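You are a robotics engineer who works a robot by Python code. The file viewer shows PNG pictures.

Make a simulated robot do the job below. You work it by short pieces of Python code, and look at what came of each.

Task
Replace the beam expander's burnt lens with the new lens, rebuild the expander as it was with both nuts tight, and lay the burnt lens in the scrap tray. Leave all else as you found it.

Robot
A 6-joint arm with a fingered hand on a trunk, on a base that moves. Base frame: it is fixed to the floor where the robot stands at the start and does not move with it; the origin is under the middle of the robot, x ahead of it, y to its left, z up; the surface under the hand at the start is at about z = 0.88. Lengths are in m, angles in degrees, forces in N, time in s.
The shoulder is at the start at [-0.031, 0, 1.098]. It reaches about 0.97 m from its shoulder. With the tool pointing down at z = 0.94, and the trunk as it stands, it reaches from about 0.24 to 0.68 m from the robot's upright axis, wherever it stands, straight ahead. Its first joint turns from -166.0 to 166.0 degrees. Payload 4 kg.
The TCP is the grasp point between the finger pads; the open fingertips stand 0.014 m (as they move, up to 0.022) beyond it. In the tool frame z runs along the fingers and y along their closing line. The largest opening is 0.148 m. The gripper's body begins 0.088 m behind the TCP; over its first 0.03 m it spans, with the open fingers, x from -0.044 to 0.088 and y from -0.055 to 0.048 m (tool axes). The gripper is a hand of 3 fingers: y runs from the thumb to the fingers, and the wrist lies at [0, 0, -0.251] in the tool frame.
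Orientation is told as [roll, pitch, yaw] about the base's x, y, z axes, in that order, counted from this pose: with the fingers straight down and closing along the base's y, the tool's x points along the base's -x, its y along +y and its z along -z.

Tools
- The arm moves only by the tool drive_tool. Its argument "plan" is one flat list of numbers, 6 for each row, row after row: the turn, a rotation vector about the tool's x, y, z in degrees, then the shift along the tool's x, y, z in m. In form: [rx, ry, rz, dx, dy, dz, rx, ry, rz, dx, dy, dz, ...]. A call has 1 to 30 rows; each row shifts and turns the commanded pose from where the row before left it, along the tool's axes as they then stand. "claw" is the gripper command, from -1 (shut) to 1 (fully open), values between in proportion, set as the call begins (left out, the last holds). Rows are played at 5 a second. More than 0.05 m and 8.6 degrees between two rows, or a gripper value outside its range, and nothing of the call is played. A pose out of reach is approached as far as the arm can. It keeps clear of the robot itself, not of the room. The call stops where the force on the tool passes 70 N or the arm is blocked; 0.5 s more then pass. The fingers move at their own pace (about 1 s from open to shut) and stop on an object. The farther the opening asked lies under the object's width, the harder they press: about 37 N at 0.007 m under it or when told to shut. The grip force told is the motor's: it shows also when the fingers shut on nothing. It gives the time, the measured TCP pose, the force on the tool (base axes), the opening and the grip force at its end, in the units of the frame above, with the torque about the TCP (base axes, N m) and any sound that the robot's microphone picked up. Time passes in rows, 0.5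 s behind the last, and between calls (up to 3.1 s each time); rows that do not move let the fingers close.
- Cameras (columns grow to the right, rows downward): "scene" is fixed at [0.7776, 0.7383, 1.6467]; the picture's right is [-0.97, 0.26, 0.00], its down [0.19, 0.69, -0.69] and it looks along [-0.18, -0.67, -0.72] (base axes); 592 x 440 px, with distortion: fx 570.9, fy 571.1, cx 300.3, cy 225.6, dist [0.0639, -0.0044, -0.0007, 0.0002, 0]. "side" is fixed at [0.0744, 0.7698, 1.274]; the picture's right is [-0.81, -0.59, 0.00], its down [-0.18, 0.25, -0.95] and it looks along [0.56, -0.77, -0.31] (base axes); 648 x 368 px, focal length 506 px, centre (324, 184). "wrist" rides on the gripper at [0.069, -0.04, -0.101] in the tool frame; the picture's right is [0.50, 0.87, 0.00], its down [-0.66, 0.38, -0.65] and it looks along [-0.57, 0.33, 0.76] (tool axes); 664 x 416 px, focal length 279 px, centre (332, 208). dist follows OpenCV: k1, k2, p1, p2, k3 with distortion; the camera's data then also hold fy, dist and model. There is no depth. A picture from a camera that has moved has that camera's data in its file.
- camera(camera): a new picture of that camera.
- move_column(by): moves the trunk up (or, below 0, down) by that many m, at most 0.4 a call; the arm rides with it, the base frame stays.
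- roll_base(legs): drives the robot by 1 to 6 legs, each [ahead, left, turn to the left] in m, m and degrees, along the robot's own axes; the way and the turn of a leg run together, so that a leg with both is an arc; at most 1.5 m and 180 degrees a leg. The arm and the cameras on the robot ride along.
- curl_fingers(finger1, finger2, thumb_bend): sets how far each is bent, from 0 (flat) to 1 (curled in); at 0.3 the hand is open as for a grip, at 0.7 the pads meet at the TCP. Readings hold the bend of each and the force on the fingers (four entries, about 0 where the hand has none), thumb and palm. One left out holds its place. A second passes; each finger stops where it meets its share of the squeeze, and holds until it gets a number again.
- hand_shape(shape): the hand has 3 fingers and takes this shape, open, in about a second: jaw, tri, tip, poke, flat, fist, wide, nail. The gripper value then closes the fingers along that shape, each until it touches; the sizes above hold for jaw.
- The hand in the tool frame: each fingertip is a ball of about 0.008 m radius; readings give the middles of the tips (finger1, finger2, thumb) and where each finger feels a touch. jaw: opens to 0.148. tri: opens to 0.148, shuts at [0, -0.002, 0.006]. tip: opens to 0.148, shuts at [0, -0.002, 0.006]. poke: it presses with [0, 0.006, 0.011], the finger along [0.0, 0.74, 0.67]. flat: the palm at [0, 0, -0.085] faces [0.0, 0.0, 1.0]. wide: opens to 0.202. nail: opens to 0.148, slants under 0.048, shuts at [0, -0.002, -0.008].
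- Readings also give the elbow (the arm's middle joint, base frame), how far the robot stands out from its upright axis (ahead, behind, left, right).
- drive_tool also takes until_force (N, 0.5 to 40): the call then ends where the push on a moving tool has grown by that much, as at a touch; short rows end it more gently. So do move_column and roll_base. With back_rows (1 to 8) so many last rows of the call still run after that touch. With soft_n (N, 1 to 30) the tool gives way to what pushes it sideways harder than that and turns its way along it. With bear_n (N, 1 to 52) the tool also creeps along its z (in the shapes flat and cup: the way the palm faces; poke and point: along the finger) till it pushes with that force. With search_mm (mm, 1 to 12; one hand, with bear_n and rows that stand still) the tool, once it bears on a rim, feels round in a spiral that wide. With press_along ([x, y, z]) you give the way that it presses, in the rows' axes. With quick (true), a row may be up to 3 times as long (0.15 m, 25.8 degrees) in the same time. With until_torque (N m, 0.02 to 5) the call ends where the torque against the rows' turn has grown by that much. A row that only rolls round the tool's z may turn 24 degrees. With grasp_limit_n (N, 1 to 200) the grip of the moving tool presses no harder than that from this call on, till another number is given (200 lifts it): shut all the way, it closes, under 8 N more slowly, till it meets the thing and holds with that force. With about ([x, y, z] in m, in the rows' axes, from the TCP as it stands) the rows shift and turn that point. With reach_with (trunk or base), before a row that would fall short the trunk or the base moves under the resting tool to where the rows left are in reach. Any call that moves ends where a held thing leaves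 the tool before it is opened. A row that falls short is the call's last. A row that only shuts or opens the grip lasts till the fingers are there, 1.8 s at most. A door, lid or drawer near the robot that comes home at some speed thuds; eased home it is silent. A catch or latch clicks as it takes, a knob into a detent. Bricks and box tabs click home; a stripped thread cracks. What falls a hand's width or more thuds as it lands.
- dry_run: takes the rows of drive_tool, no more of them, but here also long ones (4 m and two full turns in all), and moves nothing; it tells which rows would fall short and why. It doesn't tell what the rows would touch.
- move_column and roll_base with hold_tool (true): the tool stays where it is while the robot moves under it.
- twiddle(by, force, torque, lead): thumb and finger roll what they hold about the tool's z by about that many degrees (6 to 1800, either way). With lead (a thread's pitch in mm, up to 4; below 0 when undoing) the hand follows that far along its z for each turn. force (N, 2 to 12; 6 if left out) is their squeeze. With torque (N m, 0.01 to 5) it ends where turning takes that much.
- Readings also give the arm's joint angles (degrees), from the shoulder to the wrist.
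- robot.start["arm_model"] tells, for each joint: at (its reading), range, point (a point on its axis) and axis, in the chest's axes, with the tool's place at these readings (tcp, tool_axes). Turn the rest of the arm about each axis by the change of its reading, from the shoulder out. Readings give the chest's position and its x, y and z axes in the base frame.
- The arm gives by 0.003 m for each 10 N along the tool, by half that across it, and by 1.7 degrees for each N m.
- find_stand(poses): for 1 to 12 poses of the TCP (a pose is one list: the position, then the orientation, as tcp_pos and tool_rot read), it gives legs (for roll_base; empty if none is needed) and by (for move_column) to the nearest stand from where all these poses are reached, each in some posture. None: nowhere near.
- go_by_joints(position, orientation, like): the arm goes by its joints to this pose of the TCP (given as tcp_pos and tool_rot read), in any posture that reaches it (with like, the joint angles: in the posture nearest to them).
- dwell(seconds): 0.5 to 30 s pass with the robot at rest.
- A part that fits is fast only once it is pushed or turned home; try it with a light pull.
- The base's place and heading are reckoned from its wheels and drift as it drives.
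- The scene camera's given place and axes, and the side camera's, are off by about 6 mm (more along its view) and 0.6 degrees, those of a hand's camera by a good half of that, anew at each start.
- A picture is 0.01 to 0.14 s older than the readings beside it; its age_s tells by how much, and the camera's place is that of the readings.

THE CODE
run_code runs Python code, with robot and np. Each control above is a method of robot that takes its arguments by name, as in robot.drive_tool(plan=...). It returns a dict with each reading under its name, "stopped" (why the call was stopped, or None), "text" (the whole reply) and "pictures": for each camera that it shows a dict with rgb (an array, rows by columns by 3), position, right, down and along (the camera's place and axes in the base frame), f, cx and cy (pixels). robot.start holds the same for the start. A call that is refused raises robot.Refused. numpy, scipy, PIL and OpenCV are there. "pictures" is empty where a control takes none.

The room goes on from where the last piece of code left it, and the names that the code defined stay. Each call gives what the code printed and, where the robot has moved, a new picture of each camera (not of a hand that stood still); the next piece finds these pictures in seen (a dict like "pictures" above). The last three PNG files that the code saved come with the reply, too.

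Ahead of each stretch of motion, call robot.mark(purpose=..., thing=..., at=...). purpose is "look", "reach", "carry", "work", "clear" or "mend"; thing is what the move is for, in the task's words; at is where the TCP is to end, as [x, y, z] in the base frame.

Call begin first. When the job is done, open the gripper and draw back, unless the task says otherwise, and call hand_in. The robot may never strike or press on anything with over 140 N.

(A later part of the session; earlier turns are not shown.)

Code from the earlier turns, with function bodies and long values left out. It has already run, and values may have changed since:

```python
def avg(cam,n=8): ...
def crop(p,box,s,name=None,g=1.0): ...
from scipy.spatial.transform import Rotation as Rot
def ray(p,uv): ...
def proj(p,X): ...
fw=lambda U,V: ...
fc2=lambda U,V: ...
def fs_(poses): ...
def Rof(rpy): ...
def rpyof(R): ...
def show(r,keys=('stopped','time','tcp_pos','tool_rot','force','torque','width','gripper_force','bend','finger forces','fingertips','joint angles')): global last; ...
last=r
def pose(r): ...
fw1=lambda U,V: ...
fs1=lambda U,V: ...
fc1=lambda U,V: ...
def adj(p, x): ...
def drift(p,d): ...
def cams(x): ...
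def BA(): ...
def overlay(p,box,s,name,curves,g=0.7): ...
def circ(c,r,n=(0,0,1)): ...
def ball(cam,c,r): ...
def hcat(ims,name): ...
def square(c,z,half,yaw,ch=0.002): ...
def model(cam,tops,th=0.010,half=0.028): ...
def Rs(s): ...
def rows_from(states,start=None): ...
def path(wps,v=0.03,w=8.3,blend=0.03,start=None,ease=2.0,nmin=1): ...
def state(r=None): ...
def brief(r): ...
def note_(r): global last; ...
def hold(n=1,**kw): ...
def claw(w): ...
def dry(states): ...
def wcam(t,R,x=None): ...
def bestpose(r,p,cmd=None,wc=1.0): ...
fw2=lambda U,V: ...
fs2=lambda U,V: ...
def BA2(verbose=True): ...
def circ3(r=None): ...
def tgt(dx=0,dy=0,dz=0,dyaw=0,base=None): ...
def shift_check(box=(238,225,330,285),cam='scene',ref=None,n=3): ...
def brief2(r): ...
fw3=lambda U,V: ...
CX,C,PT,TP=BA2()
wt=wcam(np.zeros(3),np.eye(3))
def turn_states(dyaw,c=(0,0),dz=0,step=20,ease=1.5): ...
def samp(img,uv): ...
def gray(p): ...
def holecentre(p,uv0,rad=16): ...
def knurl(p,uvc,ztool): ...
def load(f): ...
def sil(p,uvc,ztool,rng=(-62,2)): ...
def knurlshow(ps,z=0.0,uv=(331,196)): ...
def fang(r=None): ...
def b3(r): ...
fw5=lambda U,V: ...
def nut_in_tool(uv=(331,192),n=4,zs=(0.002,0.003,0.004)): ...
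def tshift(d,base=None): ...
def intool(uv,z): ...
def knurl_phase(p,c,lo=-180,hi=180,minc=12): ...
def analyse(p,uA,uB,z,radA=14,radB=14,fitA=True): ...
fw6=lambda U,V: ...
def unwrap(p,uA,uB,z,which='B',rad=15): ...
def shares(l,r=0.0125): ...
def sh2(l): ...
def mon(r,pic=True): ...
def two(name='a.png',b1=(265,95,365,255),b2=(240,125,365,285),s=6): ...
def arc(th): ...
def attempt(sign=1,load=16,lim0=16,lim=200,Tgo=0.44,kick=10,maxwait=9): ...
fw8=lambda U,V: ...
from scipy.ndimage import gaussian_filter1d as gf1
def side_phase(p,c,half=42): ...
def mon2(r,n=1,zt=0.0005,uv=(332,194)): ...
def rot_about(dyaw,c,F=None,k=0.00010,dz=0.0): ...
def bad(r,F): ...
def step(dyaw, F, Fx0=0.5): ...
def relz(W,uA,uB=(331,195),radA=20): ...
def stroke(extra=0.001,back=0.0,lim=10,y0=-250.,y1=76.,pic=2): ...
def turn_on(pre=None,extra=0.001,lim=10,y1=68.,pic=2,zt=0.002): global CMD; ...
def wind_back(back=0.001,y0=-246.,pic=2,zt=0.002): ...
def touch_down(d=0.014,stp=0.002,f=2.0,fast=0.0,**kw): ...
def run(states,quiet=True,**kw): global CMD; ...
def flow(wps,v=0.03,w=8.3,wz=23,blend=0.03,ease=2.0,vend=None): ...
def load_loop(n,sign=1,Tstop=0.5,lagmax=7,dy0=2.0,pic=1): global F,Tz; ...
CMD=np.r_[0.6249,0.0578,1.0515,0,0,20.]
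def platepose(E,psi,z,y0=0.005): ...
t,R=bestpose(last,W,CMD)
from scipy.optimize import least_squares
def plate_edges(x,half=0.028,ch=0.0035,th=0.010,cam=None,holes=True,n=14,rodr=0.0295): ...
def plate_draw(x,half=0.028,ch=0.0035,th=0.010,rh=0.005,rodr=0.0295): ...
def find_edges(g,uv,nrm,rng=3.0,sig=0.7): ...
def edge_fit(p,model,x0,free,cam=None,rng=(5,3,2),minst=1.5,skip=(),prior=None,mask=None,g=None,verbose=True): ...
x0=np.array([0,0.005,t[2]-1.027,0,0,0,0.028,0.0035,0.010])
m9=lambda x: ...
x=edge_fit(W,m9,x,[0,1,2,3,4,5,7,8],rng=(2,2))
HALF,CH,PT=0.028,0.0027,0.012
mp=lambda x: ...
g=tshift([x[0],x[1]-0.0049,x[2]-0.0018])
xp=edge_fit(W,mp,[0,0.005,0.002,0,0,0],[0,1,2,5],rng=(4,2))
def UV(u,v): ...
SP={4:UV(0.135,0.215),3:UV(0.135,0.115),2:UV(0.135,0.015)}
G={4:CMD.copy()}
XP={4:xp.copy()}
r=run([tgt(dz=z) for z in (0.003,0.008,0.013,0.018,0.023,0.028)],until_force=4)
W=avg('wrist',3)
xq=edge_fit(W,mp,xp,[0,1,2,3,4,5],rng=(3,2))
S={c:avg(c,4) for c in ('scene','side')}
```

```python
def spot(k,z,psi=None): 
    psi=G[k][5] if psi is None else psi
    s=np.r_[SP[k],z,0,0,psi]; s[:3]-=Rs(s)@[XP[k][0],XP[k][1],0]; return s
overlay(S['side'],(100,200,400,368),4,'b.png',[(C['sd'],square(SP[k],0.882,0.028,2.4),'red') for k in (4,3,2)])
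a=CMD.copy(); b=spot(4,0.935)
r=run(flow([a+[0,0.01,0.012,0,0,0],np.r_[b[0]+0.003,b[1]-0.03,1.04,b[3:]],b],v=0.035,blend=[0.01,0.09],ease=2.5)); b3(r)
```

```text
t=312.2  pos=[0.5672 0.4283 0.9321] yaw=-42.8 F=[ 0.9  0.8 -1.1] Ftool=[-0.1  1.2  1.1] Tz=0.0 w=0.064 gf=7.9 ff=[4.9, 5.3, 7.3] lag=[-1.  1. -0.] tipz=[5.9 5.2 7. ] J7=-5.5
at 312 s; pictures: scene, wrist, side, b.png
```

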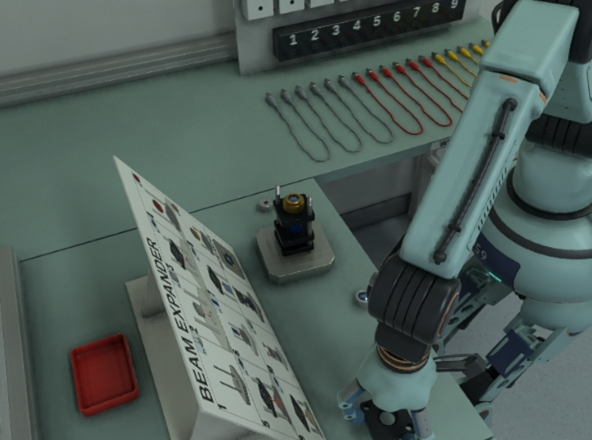

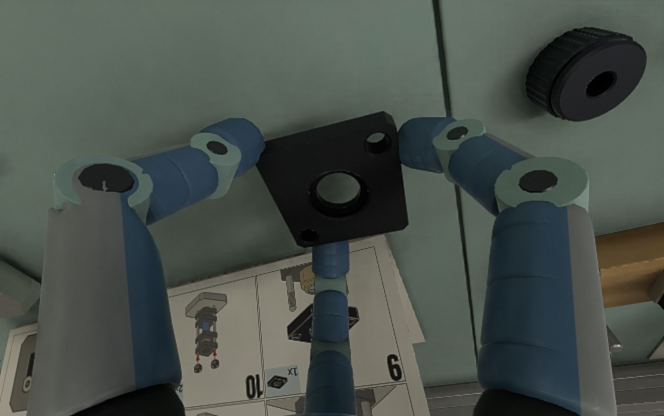

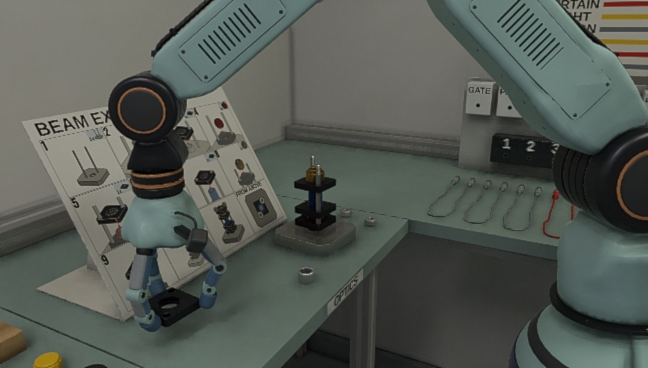

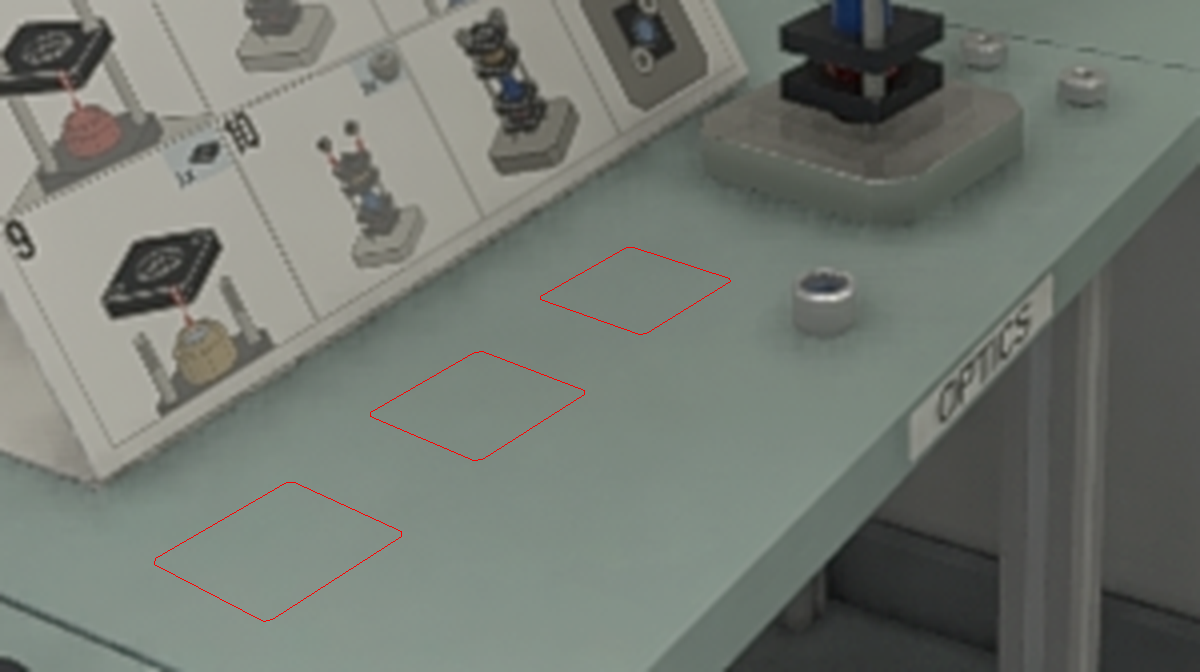

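```python
def set_down(z_fast,z_min,f=2.0):
    r=run(flow([np.r_[CMD[:2],z_fast,CMD[3:]]],v=0.014))
    return touch_down(z_fast-z_min,f=f)
r=set_down(0.904,0.890); b3(r); print(r.get('touch'))
W=avg('wrist',3); xq=edge_fit(W,mp,xp,[0,1,2,3,4,5],rng=(3,2)); print((xq[:3]*1000).round(1),xq[3:].round(1))
```

```text
resynced [  0.5656   0.4298   0.894    0.       0.     -42.2462]
t=315.1 stopped in row 6: the force on the tool changed by as much as was asked; the commanded pose now lies on the row's line, as far along as the tool got pos=[0.5661 0.4311 0.894 ] yaw=-42.8 F=[ 0.6 -0.6  0.2] Ftool=[-0.8 -0.  -0.2] Tz=0.05 w=0.0646 gf=8.2 ff=[5.9, 6.0, 8.0] lag=[-2.  2. -0.] tipz=[6.4 4.7 7. ] J7=-5.1
[[0.0296, 0.0143, 0.0075], [-0.0314, 0.0144, 0.0064], [-0.0001, -0.0357, 0.0055]]
fit n 78 med 0.1 in 0.9 {'t0': (3, -0.0), 't1': (14, 0.0), 't2': (3, 0.4), 't3': (14, -0.1), 'tn4': (3, 1.4), 'b4': (2, 0.8), 'tn5': (5, -0.1), 'b5': (14, 0.0), 'tn6': (3, -0.8), 'b6': (3, 0.0), 't7': (14, -0.0)}
[-0.8  3.6  1.7] [ 0.7 -0.5  0.6]
at 315 s; pictures: scene, wrist, side
```

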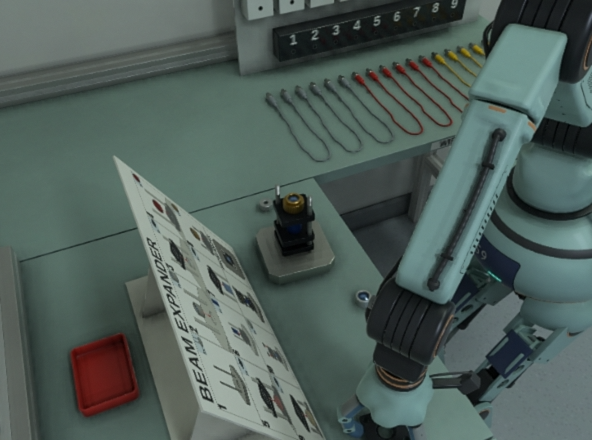

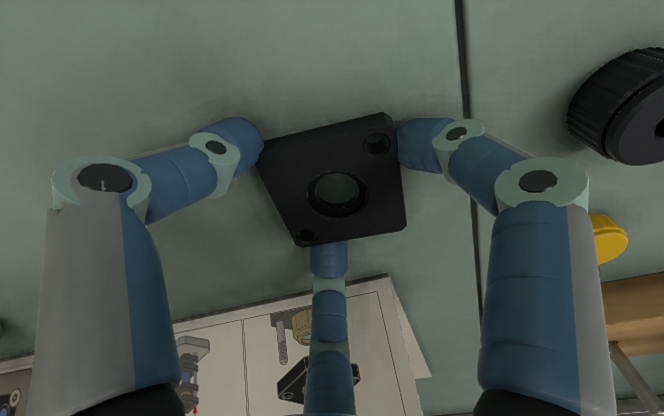

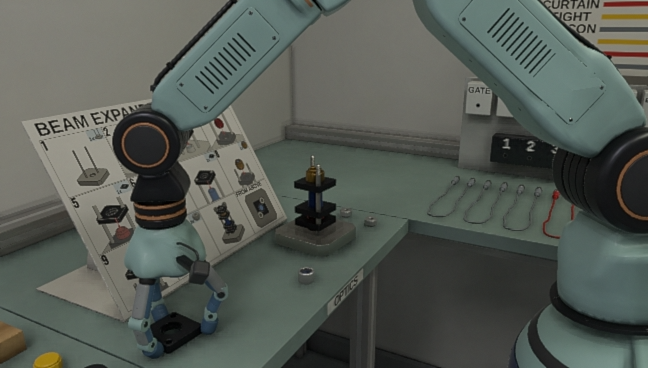

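```python
PK={4:CMD.copy()}
robot.mark(purpose="clear",thing="top plate",at=[float(CMD[0]),float(CMD[1]),0.93])
r=hold(1,claw=claw(0.084))
W=avg('wrist',2); xq=edge_fit(W,mp,xq,[0,1,2,5],rng=(3,2)); print((xq[:3]*1000).round(1),xq[3:].round(1)); XK={4:xq.copy()}
g=G[4].copy(); g[:3]+=Rs(g)@[-0.0004,0,0]; g[2]=1.001
robot.mark(purpose="reach",thing="third plate with the gold cell",at=[float(g[0]),float(g[1]),1.0])
a=CMD.copy()
r=run(flow([a+[0,0,0.10,0,0,0],np.r_[g[0]-0.01,g[1]+0.12,1.085,g[3:]],np.r_[g[:2],1.085,g[3:]],np.r_[g[:2],1.04,g[3:]],g],v=0.035,blend=[0.07,0.05,0.022,0.01],ease=2.5)); b3(r)
W=avg('wrist',3); x=edge_fit(W,mp,[0,0.005,0.002,0,0,0],[0,1,2,5],rng=(5,3,2)); print((x[:3]*1000).round(1),x[3:].round(1))
im=overlay(W,(220,70,460,290),4,'a.png',plate_draw(x,HALF,CH,PT),0.45)
```

```text
fit n 82 med 0.13 in 0.93 {'t0': (3, -0.0), 't1': (14, -0.0), 't2': (3, 0.3), 't3': (14, 0.1), 'tn4': (3, -1.2), 'b4': (3, -0.4), 'tn5': (8, -0.2), 'b5': (14, 0.1), 'tn6': (3, -0.9), 'b6': (3, 0.1), 't7': (14, 0.0)}
[-0.7  3.   3.9] [ 0.7 -0.5  0.6]
t=320.2  pos=[0.6011 0.0748 1.0046] yaw=-42.8 F=[ 0.  -0.4  0.1] Ftool=[-0.3 -0.3 -0.1] Tz=-0.02 w=0.0838 gf=0.1 ff=[0.0, 0.0, 0.1] lag=[ 1. -0. -0.] tipz=[5.8 6.4 5.9] J7=-51.4
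fit n 88 med 0.24 in 0.84 {'t0': (3, 0.3), 't1': (14, 0.1), 't2': (3, -0.1), 't3': (14, 0.1), 'tn4': (3, -0.9), 'b4': (3, -0.4), 'tn5': (14, 0.4), 'b5': (14, -0.2), 'tn6': (3, 0.5), 'b6': (3, -0.0), 't7': (14, -0.1)}
[-0.3  4.8  6.1] [0.  0.  0.1]
at 320 s; pictures: scene, wrist, side, a.png
```

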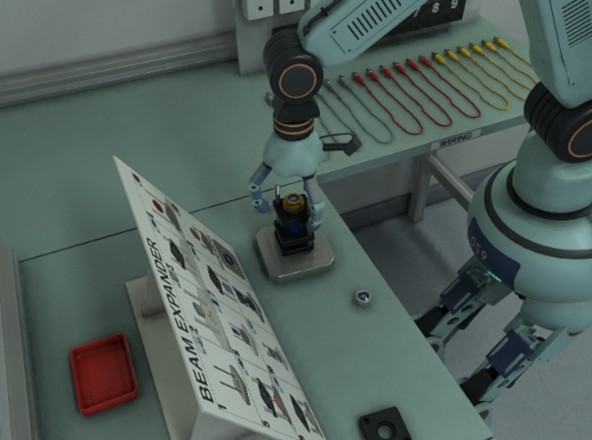

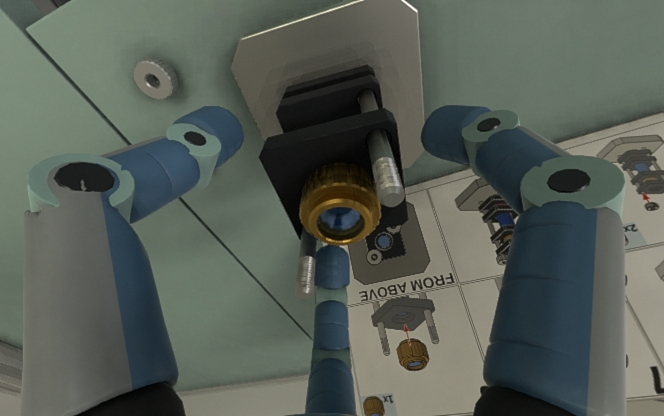

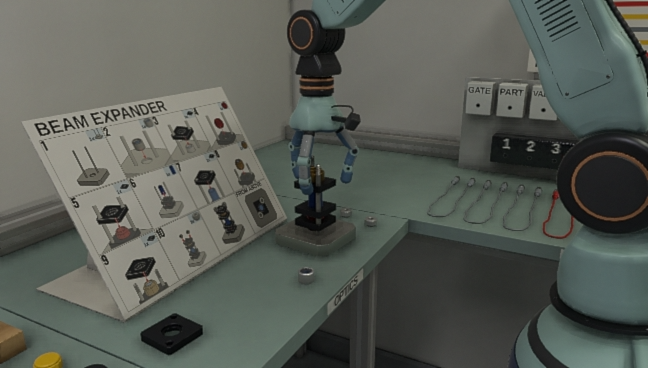

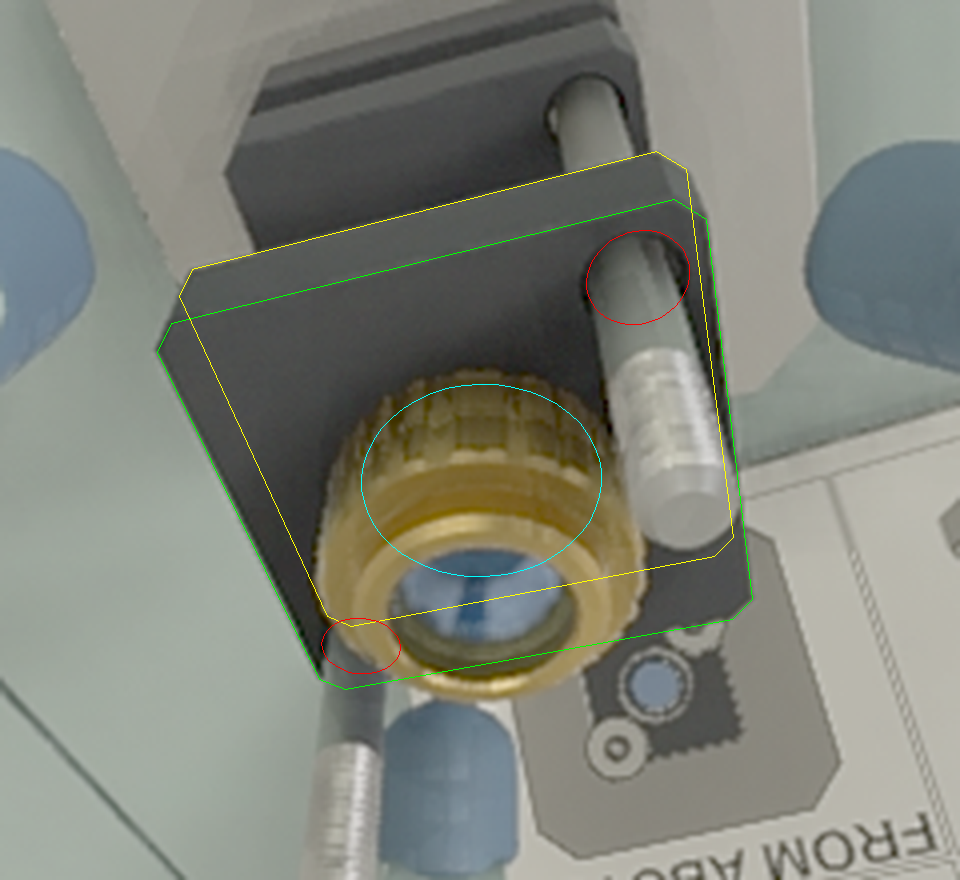

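```python
t,R=bestpose(last,W); print(t, t+R@x[:3]); CMD[2]=t[2]
g=tshift([x[0]+0.0002,x[1]-0.0047,x[2]-0.0018])
r=run([(CMD+g)/2,g])
r=hold(3,claw=claw(0.057),grasp_limit_n=9); mon2(r,0); print(r.get('touch'))
W=avg('wrist',3); xp=edge_fit(W,mp,[0,0.005,0.002,0,0,0],[0,1,2,5],rng=(4,2)); print((xp[:3]*1000).round(1),xp[3:].round(1))
G[3]=CMD.copy(); XP[3]=xp.copy()
robot.mark(purpose="carry",thing="third plate with the gold cell",at=[float(SP[3][0]),float(SP[3][1]),0.895])
r=run([tgt(dz=z) for z in np.r_[0.003,np.arange(0.008,0.0601,0.005)]],until_force=5); mon2(r,0); b3(r)
W=avg('wrist',3); xq=edge_fit(W,mp,xp,[0,1,2,3,4,5],rng=(3,2)); print((xq[:3]*1000).round(1),xq[3:].round(1))
S={c:avg(c,4) for c in ('scene','side')}
hcat([crop(S['side'],(275,120,360,240),8,None,0.55),crop(S['scene'],(255,145,340,265),8,None,0.55)],'b.png')
```

```text
[0.6008 0.0754 1.0049] [0.6043 0.0787 0.9987]
t=322.1  yaw=-42.6 T=-0.03 F=[ 0.3 -0.8  0.2] f=[7. 7. 8.] w=63.5 gf=8.6 lag=[ 1. -0.  0.] r=[39.5 38.5 39.8] z=[6.6 6.3 4.9]
[[0.0298, 0.016, 0.006], [-0.0304, 0.0156, 0.0066], [0.0006, -0.0341, 0.0059]]
fit n 87 med 0.4 in 0.71 {'t0': (3, 1.1), 't1': (13, -0.4), 't2': (3, -0.2), 't3': (14, -0.0), 'tn4': (3, 1.4), 'b4': (3, 1.3), 'tn5': (14, 0.3), 'b5': (14, -0.5), 'tn6': (3, -0.6), 'b6': (3, -0.1), 't7': (14, 0.2)}
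[0.3 4.8 1.5] [ 0.   0.  -0.1]
t=324.9  yaw=-42.6 T=0.00 F=[-0.1  0.1  2.2] f=[7. 7. 9.] w=63.5 gf=9.2 lag=[-1. -1.  0.] r=[40.1 37.4 39.8] z=[6.2 5.2 4.9]
t=324.9  pos=[0.6031 0.0741 1.0564] yaw=-42.6 F=[ 0.2  0.  -2.2] Ftool=[-0.1  0.1  2.2] Tz=0.0 w=0.0635 gf=9.2 ff=[7.3, 6.7, 9.2] lag=[-1. -1.  0.] tipz=[6.2 5.2 4.9] J7=-51.3
fit n 88 med 0.13 in 0.83 {'t0': (3, 0.2), 't1': (14, -0.2), 't2': (3, 0.3), 't3': (14, -0.1), 'tn4': (3, 1.6), 'b4': (3, 0.8), 'tn5': (14, 0.1), 'b5': (14, -0.0), 'tn6': (3, 0.2), 'b6': (3, -0.0), 't7': (14, 0.0)}
[0.3 4.2 1.7] [ 0.4 -0.1 -0.1]
at 325 s; pictures: scene, wrist, side, b.png
```

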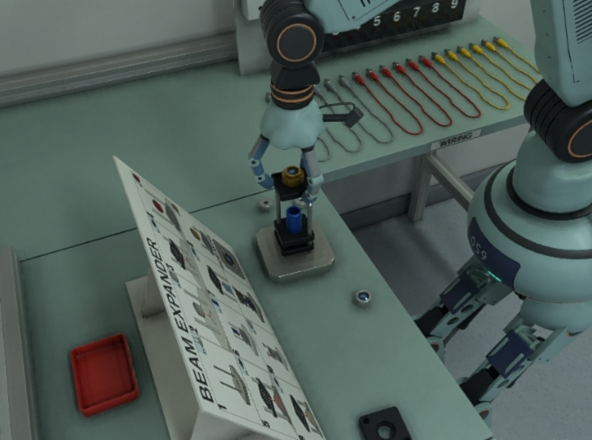

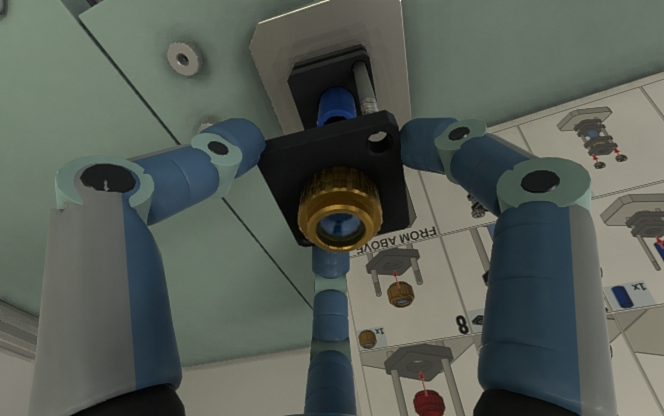

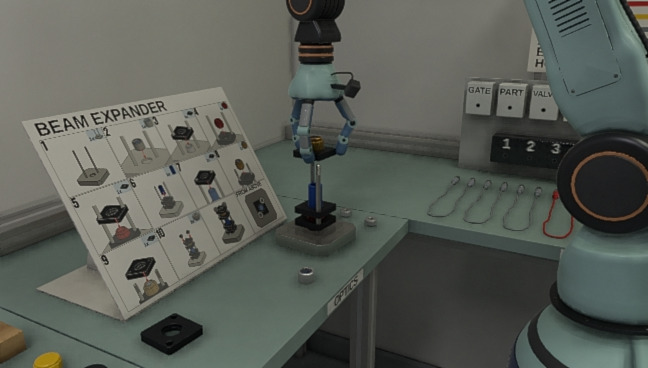

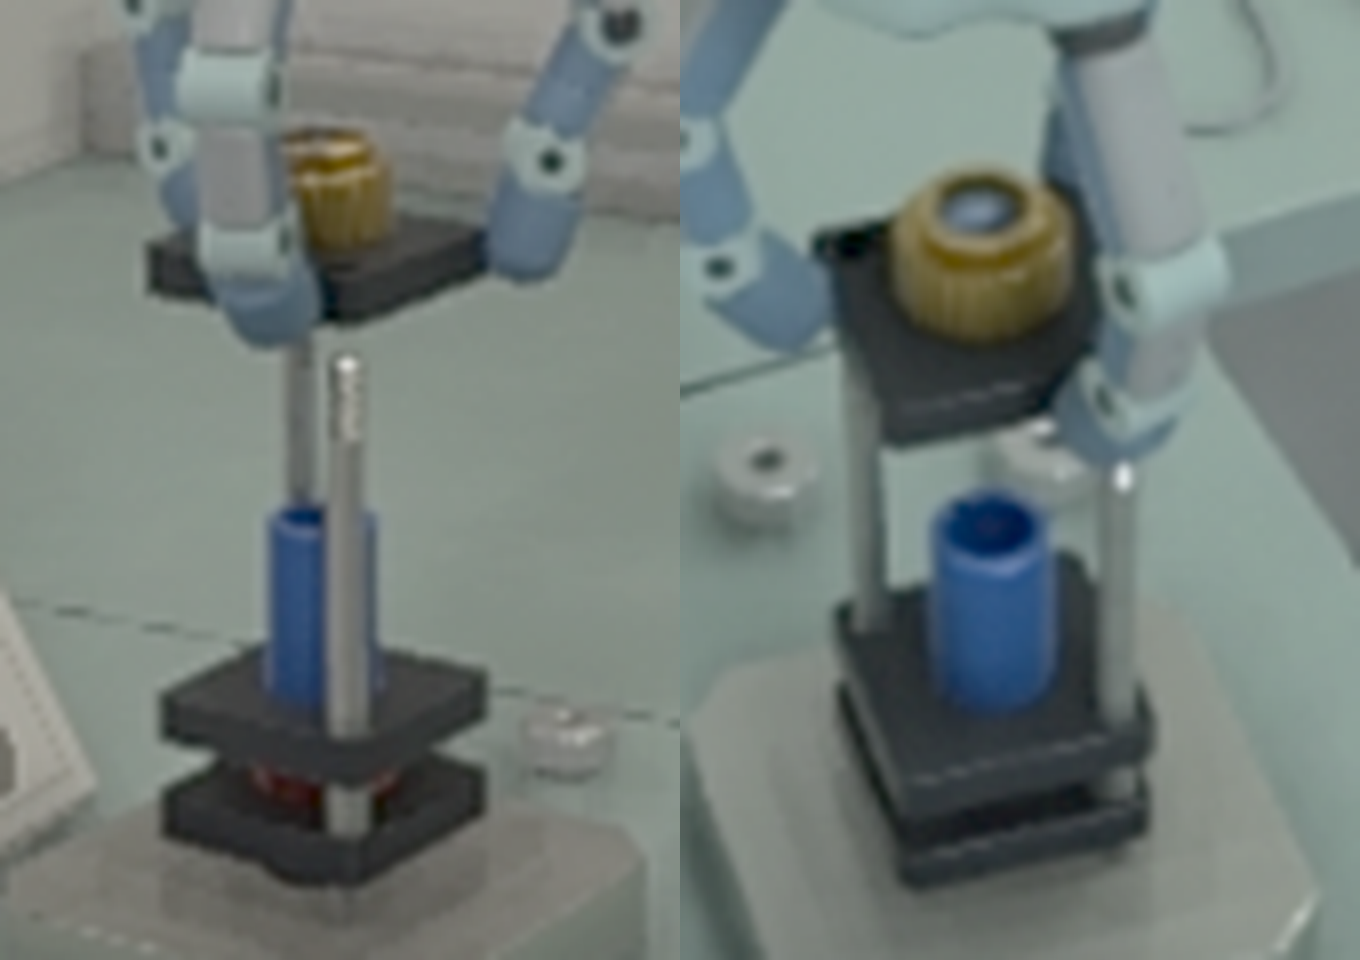

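```python
CMD[2]=1.058
a=CMD.copy(); b=spot(3,0.906)
r=run(flow([a+[0,0.01,0.012,0,0,0],np.r_[b[0]+0.002,b[1]-0.02,1.04,b[3:]],np.r_[b[:2],0.95,b[3:]],b],v=0.03,blend=[0.01,0.08,0.02],ease=3)); b3(r)
r=touch_down(0.018); b3(r); print(r.get('touch'))
W=avg('wrist',3); xq=edge_fit(W,mp,xp,[0,1,2,3,4,5],rng=(3,2)); print((xq[:3]*1000).round(1),xq[3:].round(1), bestpose(last,W)[0])
```

```text
t=328.3  pos=[0.5832 0.332  0.9029] yaw=-42.6 F=[ 0.6 -0.4 -1.5] Ftool=[-0.7  0.1  1.5] Tz=0.01 w=0.0634 gf=9.0 ff=[6.8, 6.4, 9.7] lag=[-1.  2.  0.] tipz=[6.2 6.1 4.9] J7=-16.0
resynced [  0.581    0.3303   0.8955   0.       0.     -42.2462]
t=330.1 stopped in row 7: the force on the tool changed by as much as was asked; the commanded pose now lies on the row's line, as far along as the tool got pos=[0.5815 0.3295 0.8955] yaw=-42.6 F=[ 0.1 -0.4  0.7] Ftool=[-0.3 -0.2 -0.7] Tz=-0.02 w=0.0638 gf=9.1 ff=[8.6, 7.1, 10.5] lag=[-1.  2. -1.] tipz=[5.1 4.9 6.8] J7=-16.0
[[0.0302, 0.015, 0.0057], [-0.0304, 0.0148, 0.0067], [0.0004, -0.0356, 0.0062]]
fit n 84 med 0.11 in 0.87 {'t0': (3, 0.1), 't1': (13, -0.1), 't2': (3, 0.3), 't3': (14, -0.1), 'tn4': (3, 1.7), 'b4': (2, 1.0), 'tn5': (12, 0.0), 'b5': (14, -0.1), 'tn6': (3, 0.3), 'b6': (3, -0.1), 't7': (14, -0.0)}
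[0.1 3.7 1.9] [ 0.2 -0.3 -0. ] [0.5814 0.3292 0.8958]
at 330 s; pictures: scene, wrist, side
```

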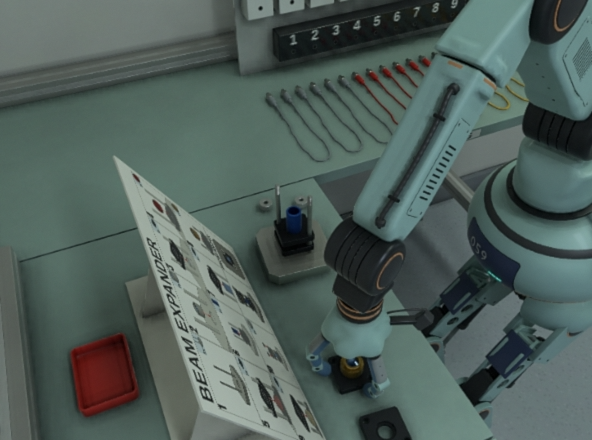

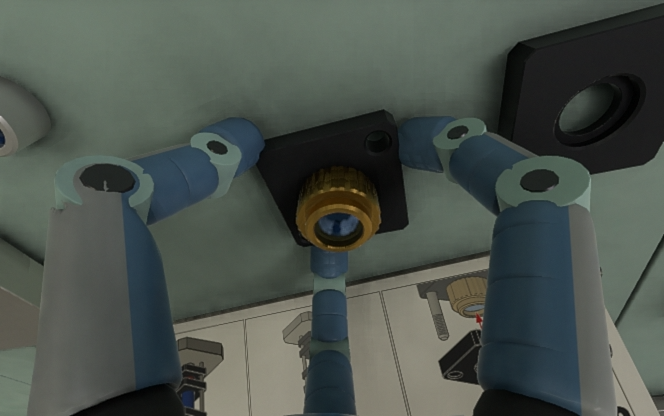

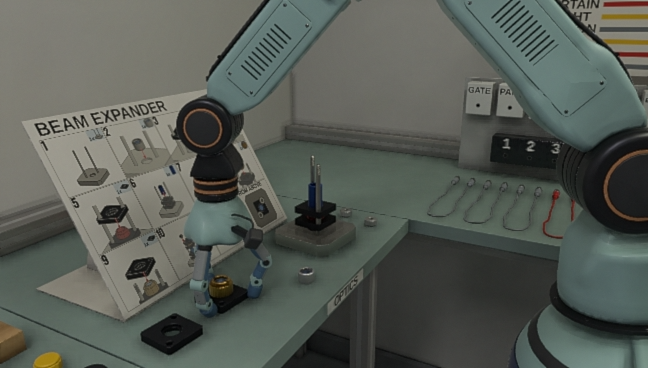

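```python
S={c:avg(c,6) for c in ('scene','side')}; t,R=bestpose(last,W,CMD)
def tool2(P): return t+np.array(P)@R.T
grid=[]
for az,col in ((-90,'red'),(30,'lime'),(150,'cyan')):
    e=np.array([np.cos(np.radians(az)),np.sin(np.radians(az)),0])
    grid.append((tool2([e*0.04+[0,0,z] for z in (-0.1,0.006)]),col))
    for z in (-0.085,-0.04,0.006): grid.append((tool2([e*r_+[0,0,z] for r_ in (0.03,0.07)]),col))
box=[(tool2([[sx*0.044,sy*0.048,z] for sx,sy in ((1,1),(1,-1),(-1,-1),(-1,1),(1,1))]),'yellow') for z in (-0.085,-0.136)]
hcat([overlay(S['side'],(170,185,290,330),7,None,[(C['sd'],p,c) for p,c in grid+box],0.6),overlay(S['scene'],(295,275,415,420),7,None,[(C['sc'],p,c) for p,c in grid+box],0.6)],'b.png')
def pin(uv,az,off):
    o,d=ray(wt,uv); n=np.array([-np.sin(np.radians(az)),np.cos(np.radians(az)),0]); e=np.array([np.cos(np.radians(az)),np.sin(np.radians(az)),0])
    X=o+d*(off-o@n)/(d@n); return round(X@e*1000,1),round(X[2]*1000,1)
for nm,w,d_,m_ in (('w20',20,(273,170),(178,188)),('w35',35,(254,161),(152,182)),('w50',50,(236,155),(130,180)),('w64',64,(217,147),(106,178)),('w88',88,(190,136),(79,177))):
    print(nm,pin(d_,-90,0.0095),pin(m_,-90,0.0108))
```

```text
w20 (np.float64(28.1), np.float64(-14.7)) (np.float64(48.5), np.float64(-40.3))
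w35 (np.float64(34.8), np.float64(-14.6)) (np.float64(53.7), np.float64(-41.6))
w50 (np.float64(40.5), np.float64(-15.7)) (np.float64(57.4), np.float64(-43.4))
w64 (np.float64(46.5), np.float64(-16.0)) (np.float64(61.1), np.float64(-45.3))
w88 (np.float64(54.4), np.float64(-16.6)) (np.float64(64.6), np.float64(-47.6))
at 330 s; pictures: b.png
```

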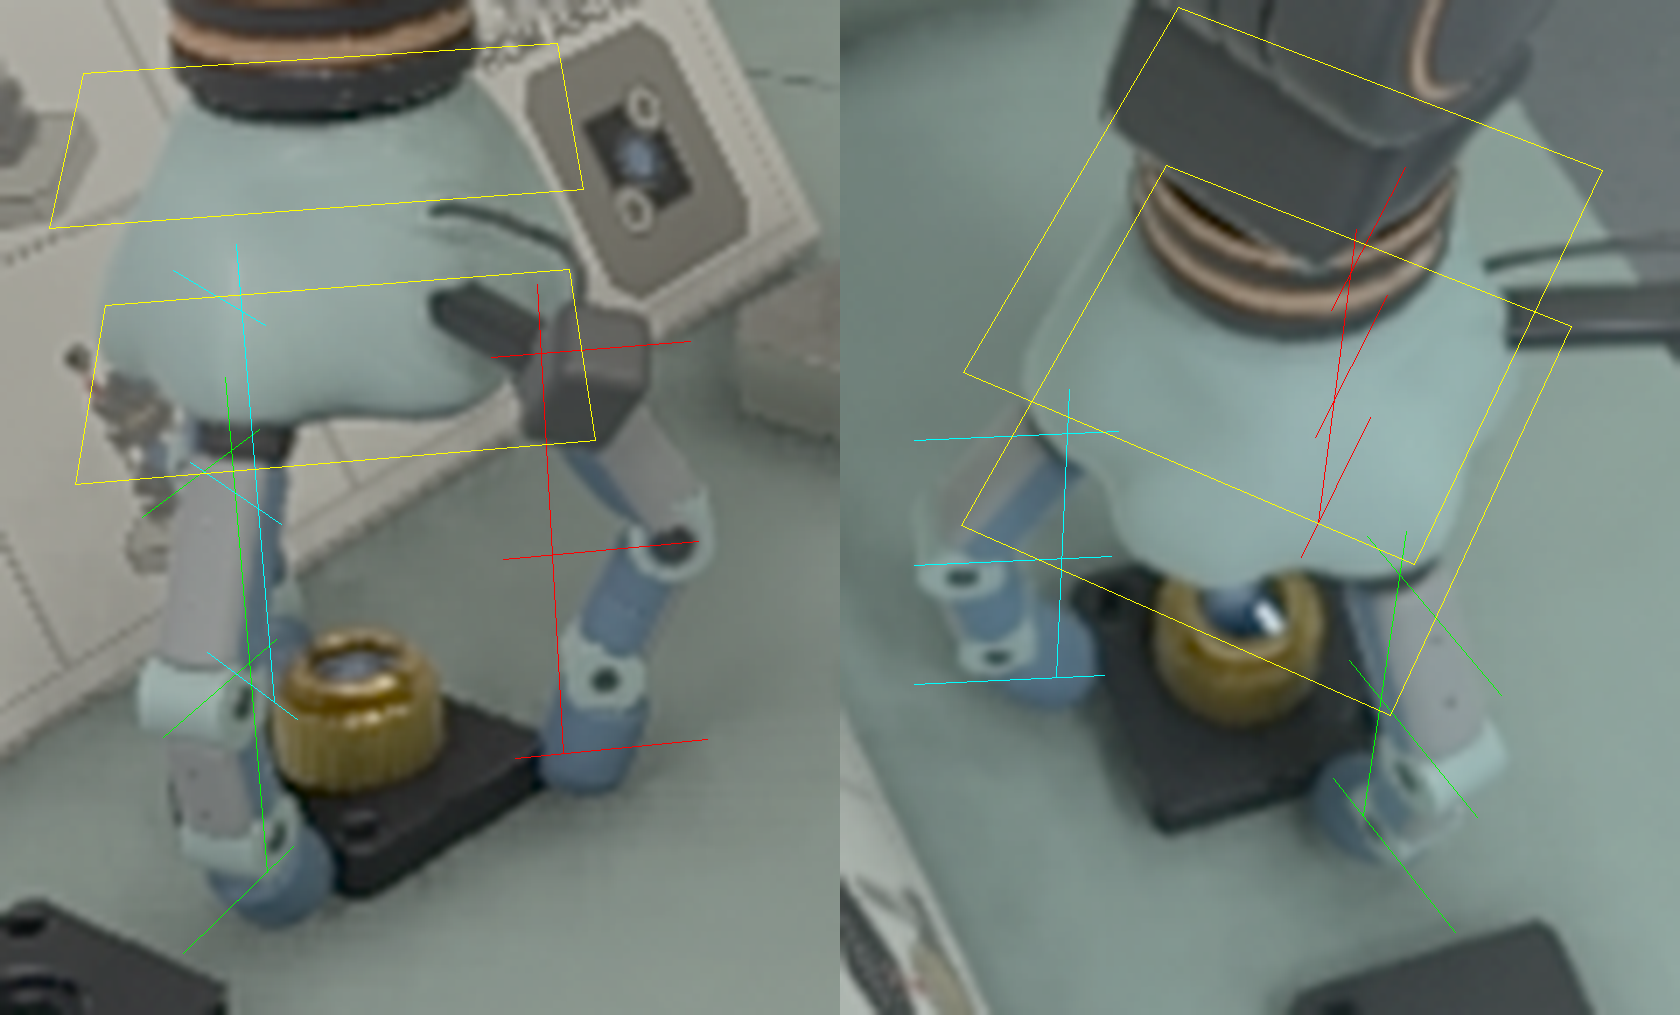

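```python
PK[3]=CMD.copy()
robot.mark(purpose="clear",thing="third plate with the gold cell",at=[float(CMD[0]),float(CMD[1]),0.95])
r=hold(1,claw=claw(0.084))
W=avg('wrist',2); xq=edge_fit(W,mp,xq,[0,1,2,5],rng=(3,2)); print((xq[:3]*1000).round(1),xq[3:].round(1)); XK[3]=xq.copy()
g=G[3].copy(); g[:3]+=Rs(g)@[0.0002,0.0010,0]; g[2]=0.968
robot.mark(purpose="reach",thing="second plate with the blue tube",at=[float(g[0]),float(g[1]),0.953])
a=CMD.copy()
r=run(flow([a+[0,0,0.12,0,0,0],np.r_[g[0]-0.006,g[1]+0.10,1.085,g[3:]],np.r_[g[:2],1.085,g[3:]],np.r_[g[:2],1.02,g[3:]],g],v=0.03,blend=[0.06,0.05,0.022,0.01],ease=3)); b3(r)
W=avg('wrist',3); x=edge_fit(W,mp,[0,0.004,0.0165,0,0,0],[0,1,2,5],rng=(5,3,2)); t,R=bestpose(last,W); print((x[:3]*1000).round(1),x[3:].round(1),t,t+R@x[:3])
im=overlay(W,(220,60,460,300),4,'a.png',plate_draw(x,HALF,CH,PT),0.45)
S={c:avg(c,6) for c in ('scene','side')}
hcat([crop(S['side'],(275,120,360,240),8,None,0.55),crop(S['scene'],(255,145,340,265),8,None,0.55)],'b.png')
```

```text
fit n 82 med 0.17 in 0.87 {'t0': (3, 0.2), 't1': (14, 0.1), 't2': (3, 0.4), 't3': (14, -0.0), 'tn4': (3, -1.3), 'b4': (3, -0.7), 'tn5': (8, 0.1), 'b5': (14, 0.2), 'tn6': (3, -0.4), 'b6': (3, 0.1), 't7': (14, -0.1)}
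[0.2 3.  3.9] [ 0.2 -0.3 -0. ]
t=335.2  pos=[0.6024 0.0738 0.9693] yaw=-42.6 F=[ 1.3 -0.7  0.5] Ftool=[-1.4  0.4 -0.5] Tz=0.04 w=0.0842 gf=0.1 ff=[0.0, 0.0, 0.0] lag=[ 0. -1. -1.] tipz=[6.8 5.5 5.9] J7=-51.5
fit n 81 med 0.3 in 0.75 {'t0': (0, None), 't1': (10, 0.6), 't2': (3, 0.3), 't3': (14, 0.1), 'tn4': (3, -0.5), 'b4': (3, -0.4), 'tn5': (14, 0.6), 'b5': (14, -0.1), 'tn6': (3, 0.5), 'b6': (3, -0.2), 't7': (14, -0.0)}
[ 0.3  3.8 19. ] [ 0.   0.  -0.3] [0.6017 0.0751 0.9698] [0.604  0.078  0.9508]
at 335 s; pictures: scene, wrist, side, a.png, b.png
```

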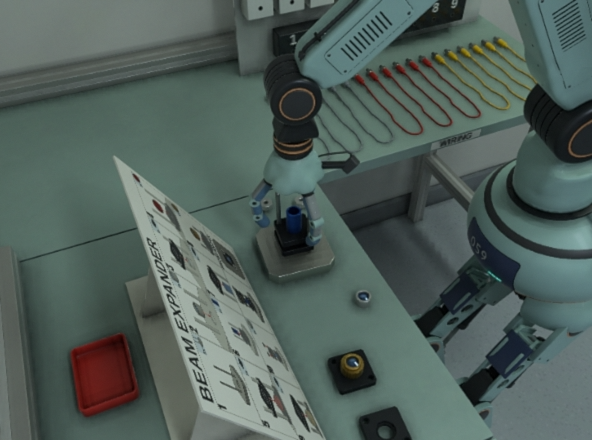

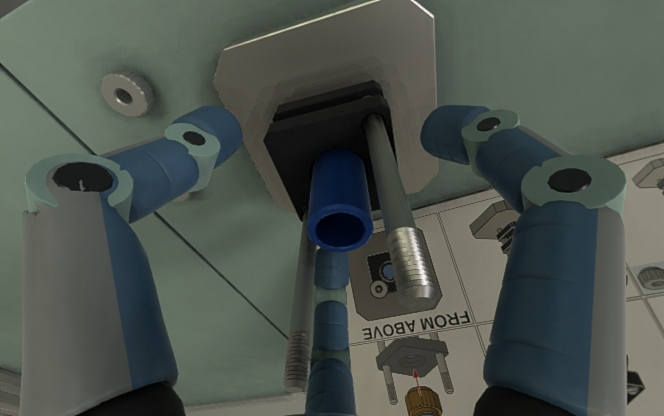

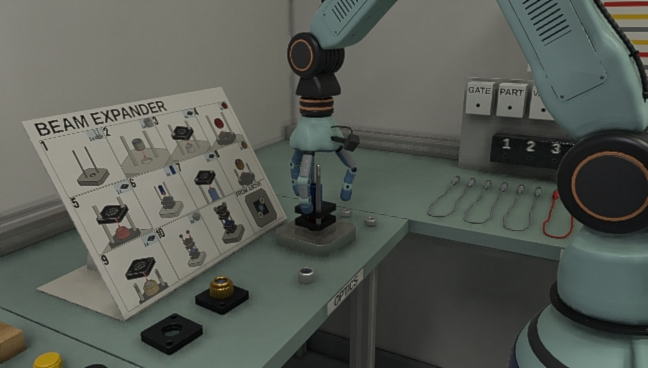

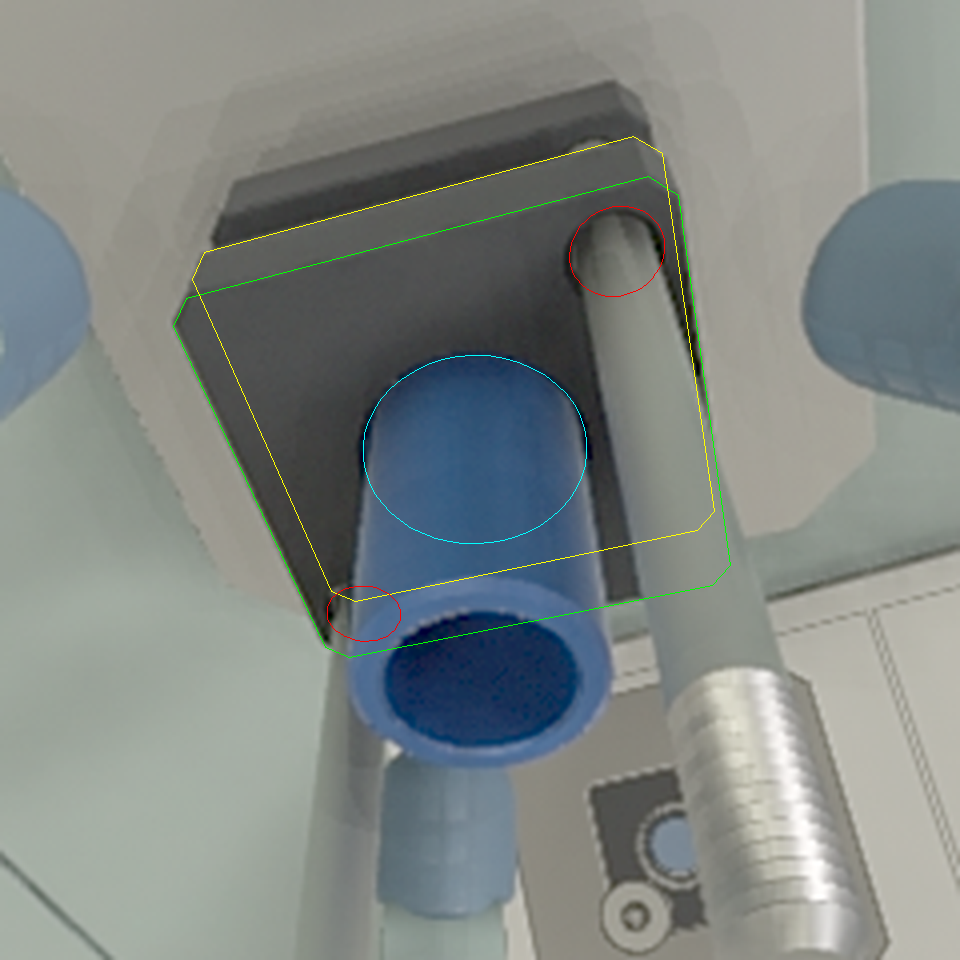

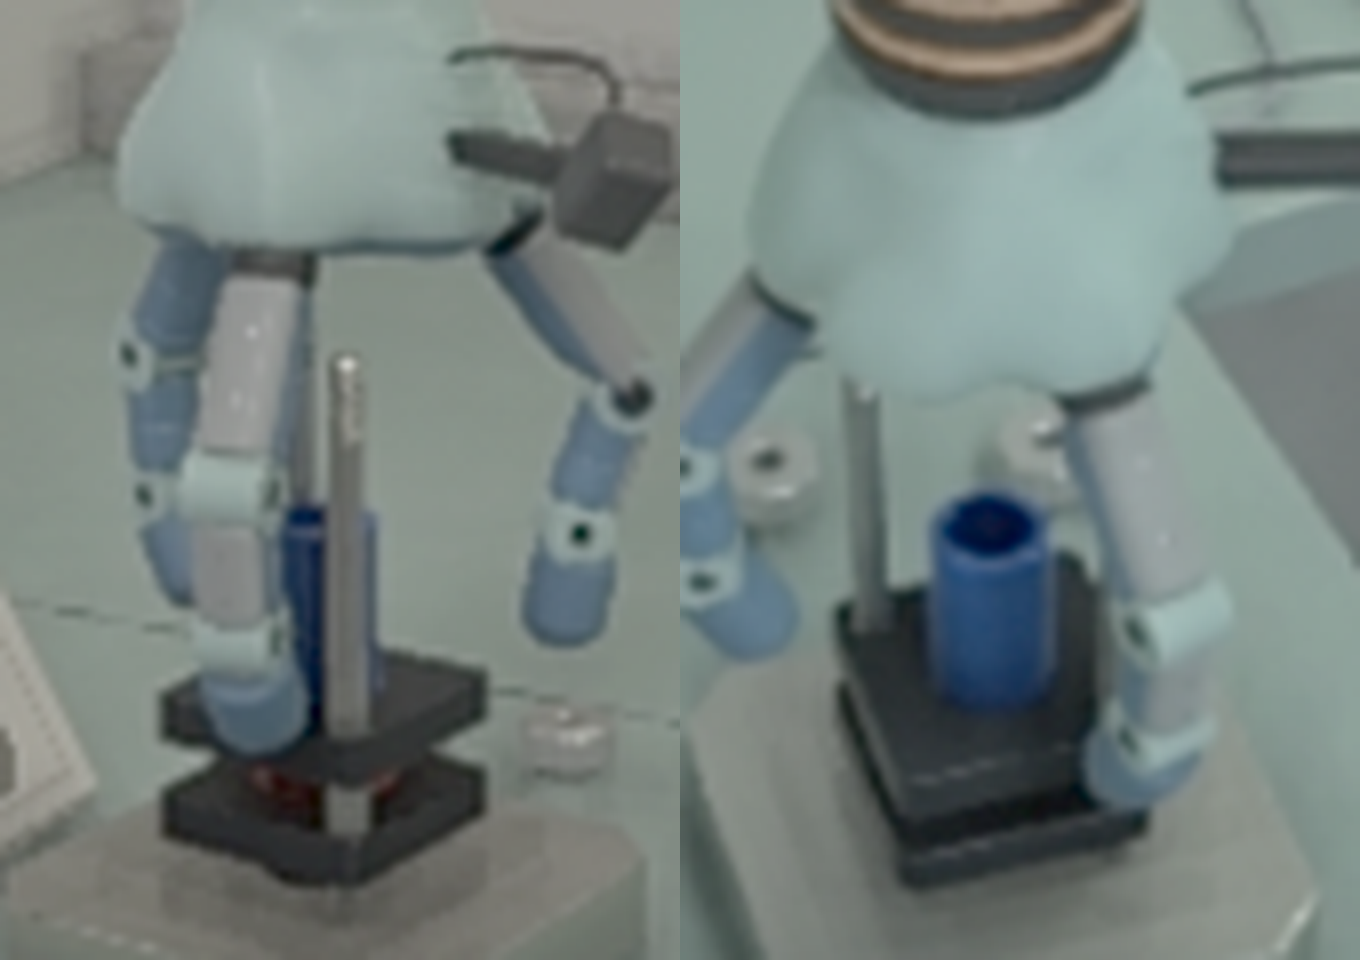

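```python
def z_on_axis(uv,xy):
    o,d=ray(wt,uv); k=((np.array(xy)-o[:2])@d[:2])/(d[:2]@d[:2]); X=o+k*d; return X
print('near tip',z_on_axis((423.5,299),(0.0293,0.0037)),'far tip',z_on_axis((295,391),(-0.0287,0.004)))
crop(W,(270,220,460,410),5,'a.png',0.7)
g=tshift([x[0],0,0]); 
r=run([tgt(dz=-z,base=g) for z in (0.004,0.008,0.011,0.013,0.015,0.0168)],until_force=2.5); b3(r); print(r.get('touch'),r['finger forces'])
W=avg('wrist',3); x=edge_fit(W,mp,[0,0.004,0.002,0,0,0],[0,1,2,5],rng=(5,3,2)); t,R=bestpose(last,W); print((x[:3]*1000).round(1),x[3:].round(1),t,t+R@x[:3])
```

```text
near tip [ 0.0298  0.0041 -0.0638] far tip [-0.0288  0.0037 -0.065 ]
t=336.8  pos=[0.6018 0.0765 0.951 ] yaw=-42.6 F=[0.  0.9 0.9] Ftool=[ 0.6  0.7 -0.9] Tz=0.0 w=0.0842 gf=0.1 ff=[0.0, 0.0, 0.2] lag=[ 0. -1. -1.] tipz=[6.8 5.5 5.9] J7=-51.3
None [0.0, 0.0, 0.0, 0.0, 0.2, 0.0]
fit n 80 med 0.2 in 0.68 {'t0': (0, None), 't1': (9, 0.4), 't2': (3, 0.1), 't3': (14, 0.1), 'tn4': (3, -0.8), 'b4': (3, -0.5), 'tn5': (14, 0.7), 'b5': (14, -0.1), 'tn6': (3, 0.7), 'b6': (3, -0.1), 't7': (14, -0.2)}
[-0.2  2.5  2.6] [ 0.   0.  -0.1] [0.6022 0.0763 0.9523] [0.604  0.078  0.9497]
at 337 s; pictures: scene, wrist, side, a.png
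```

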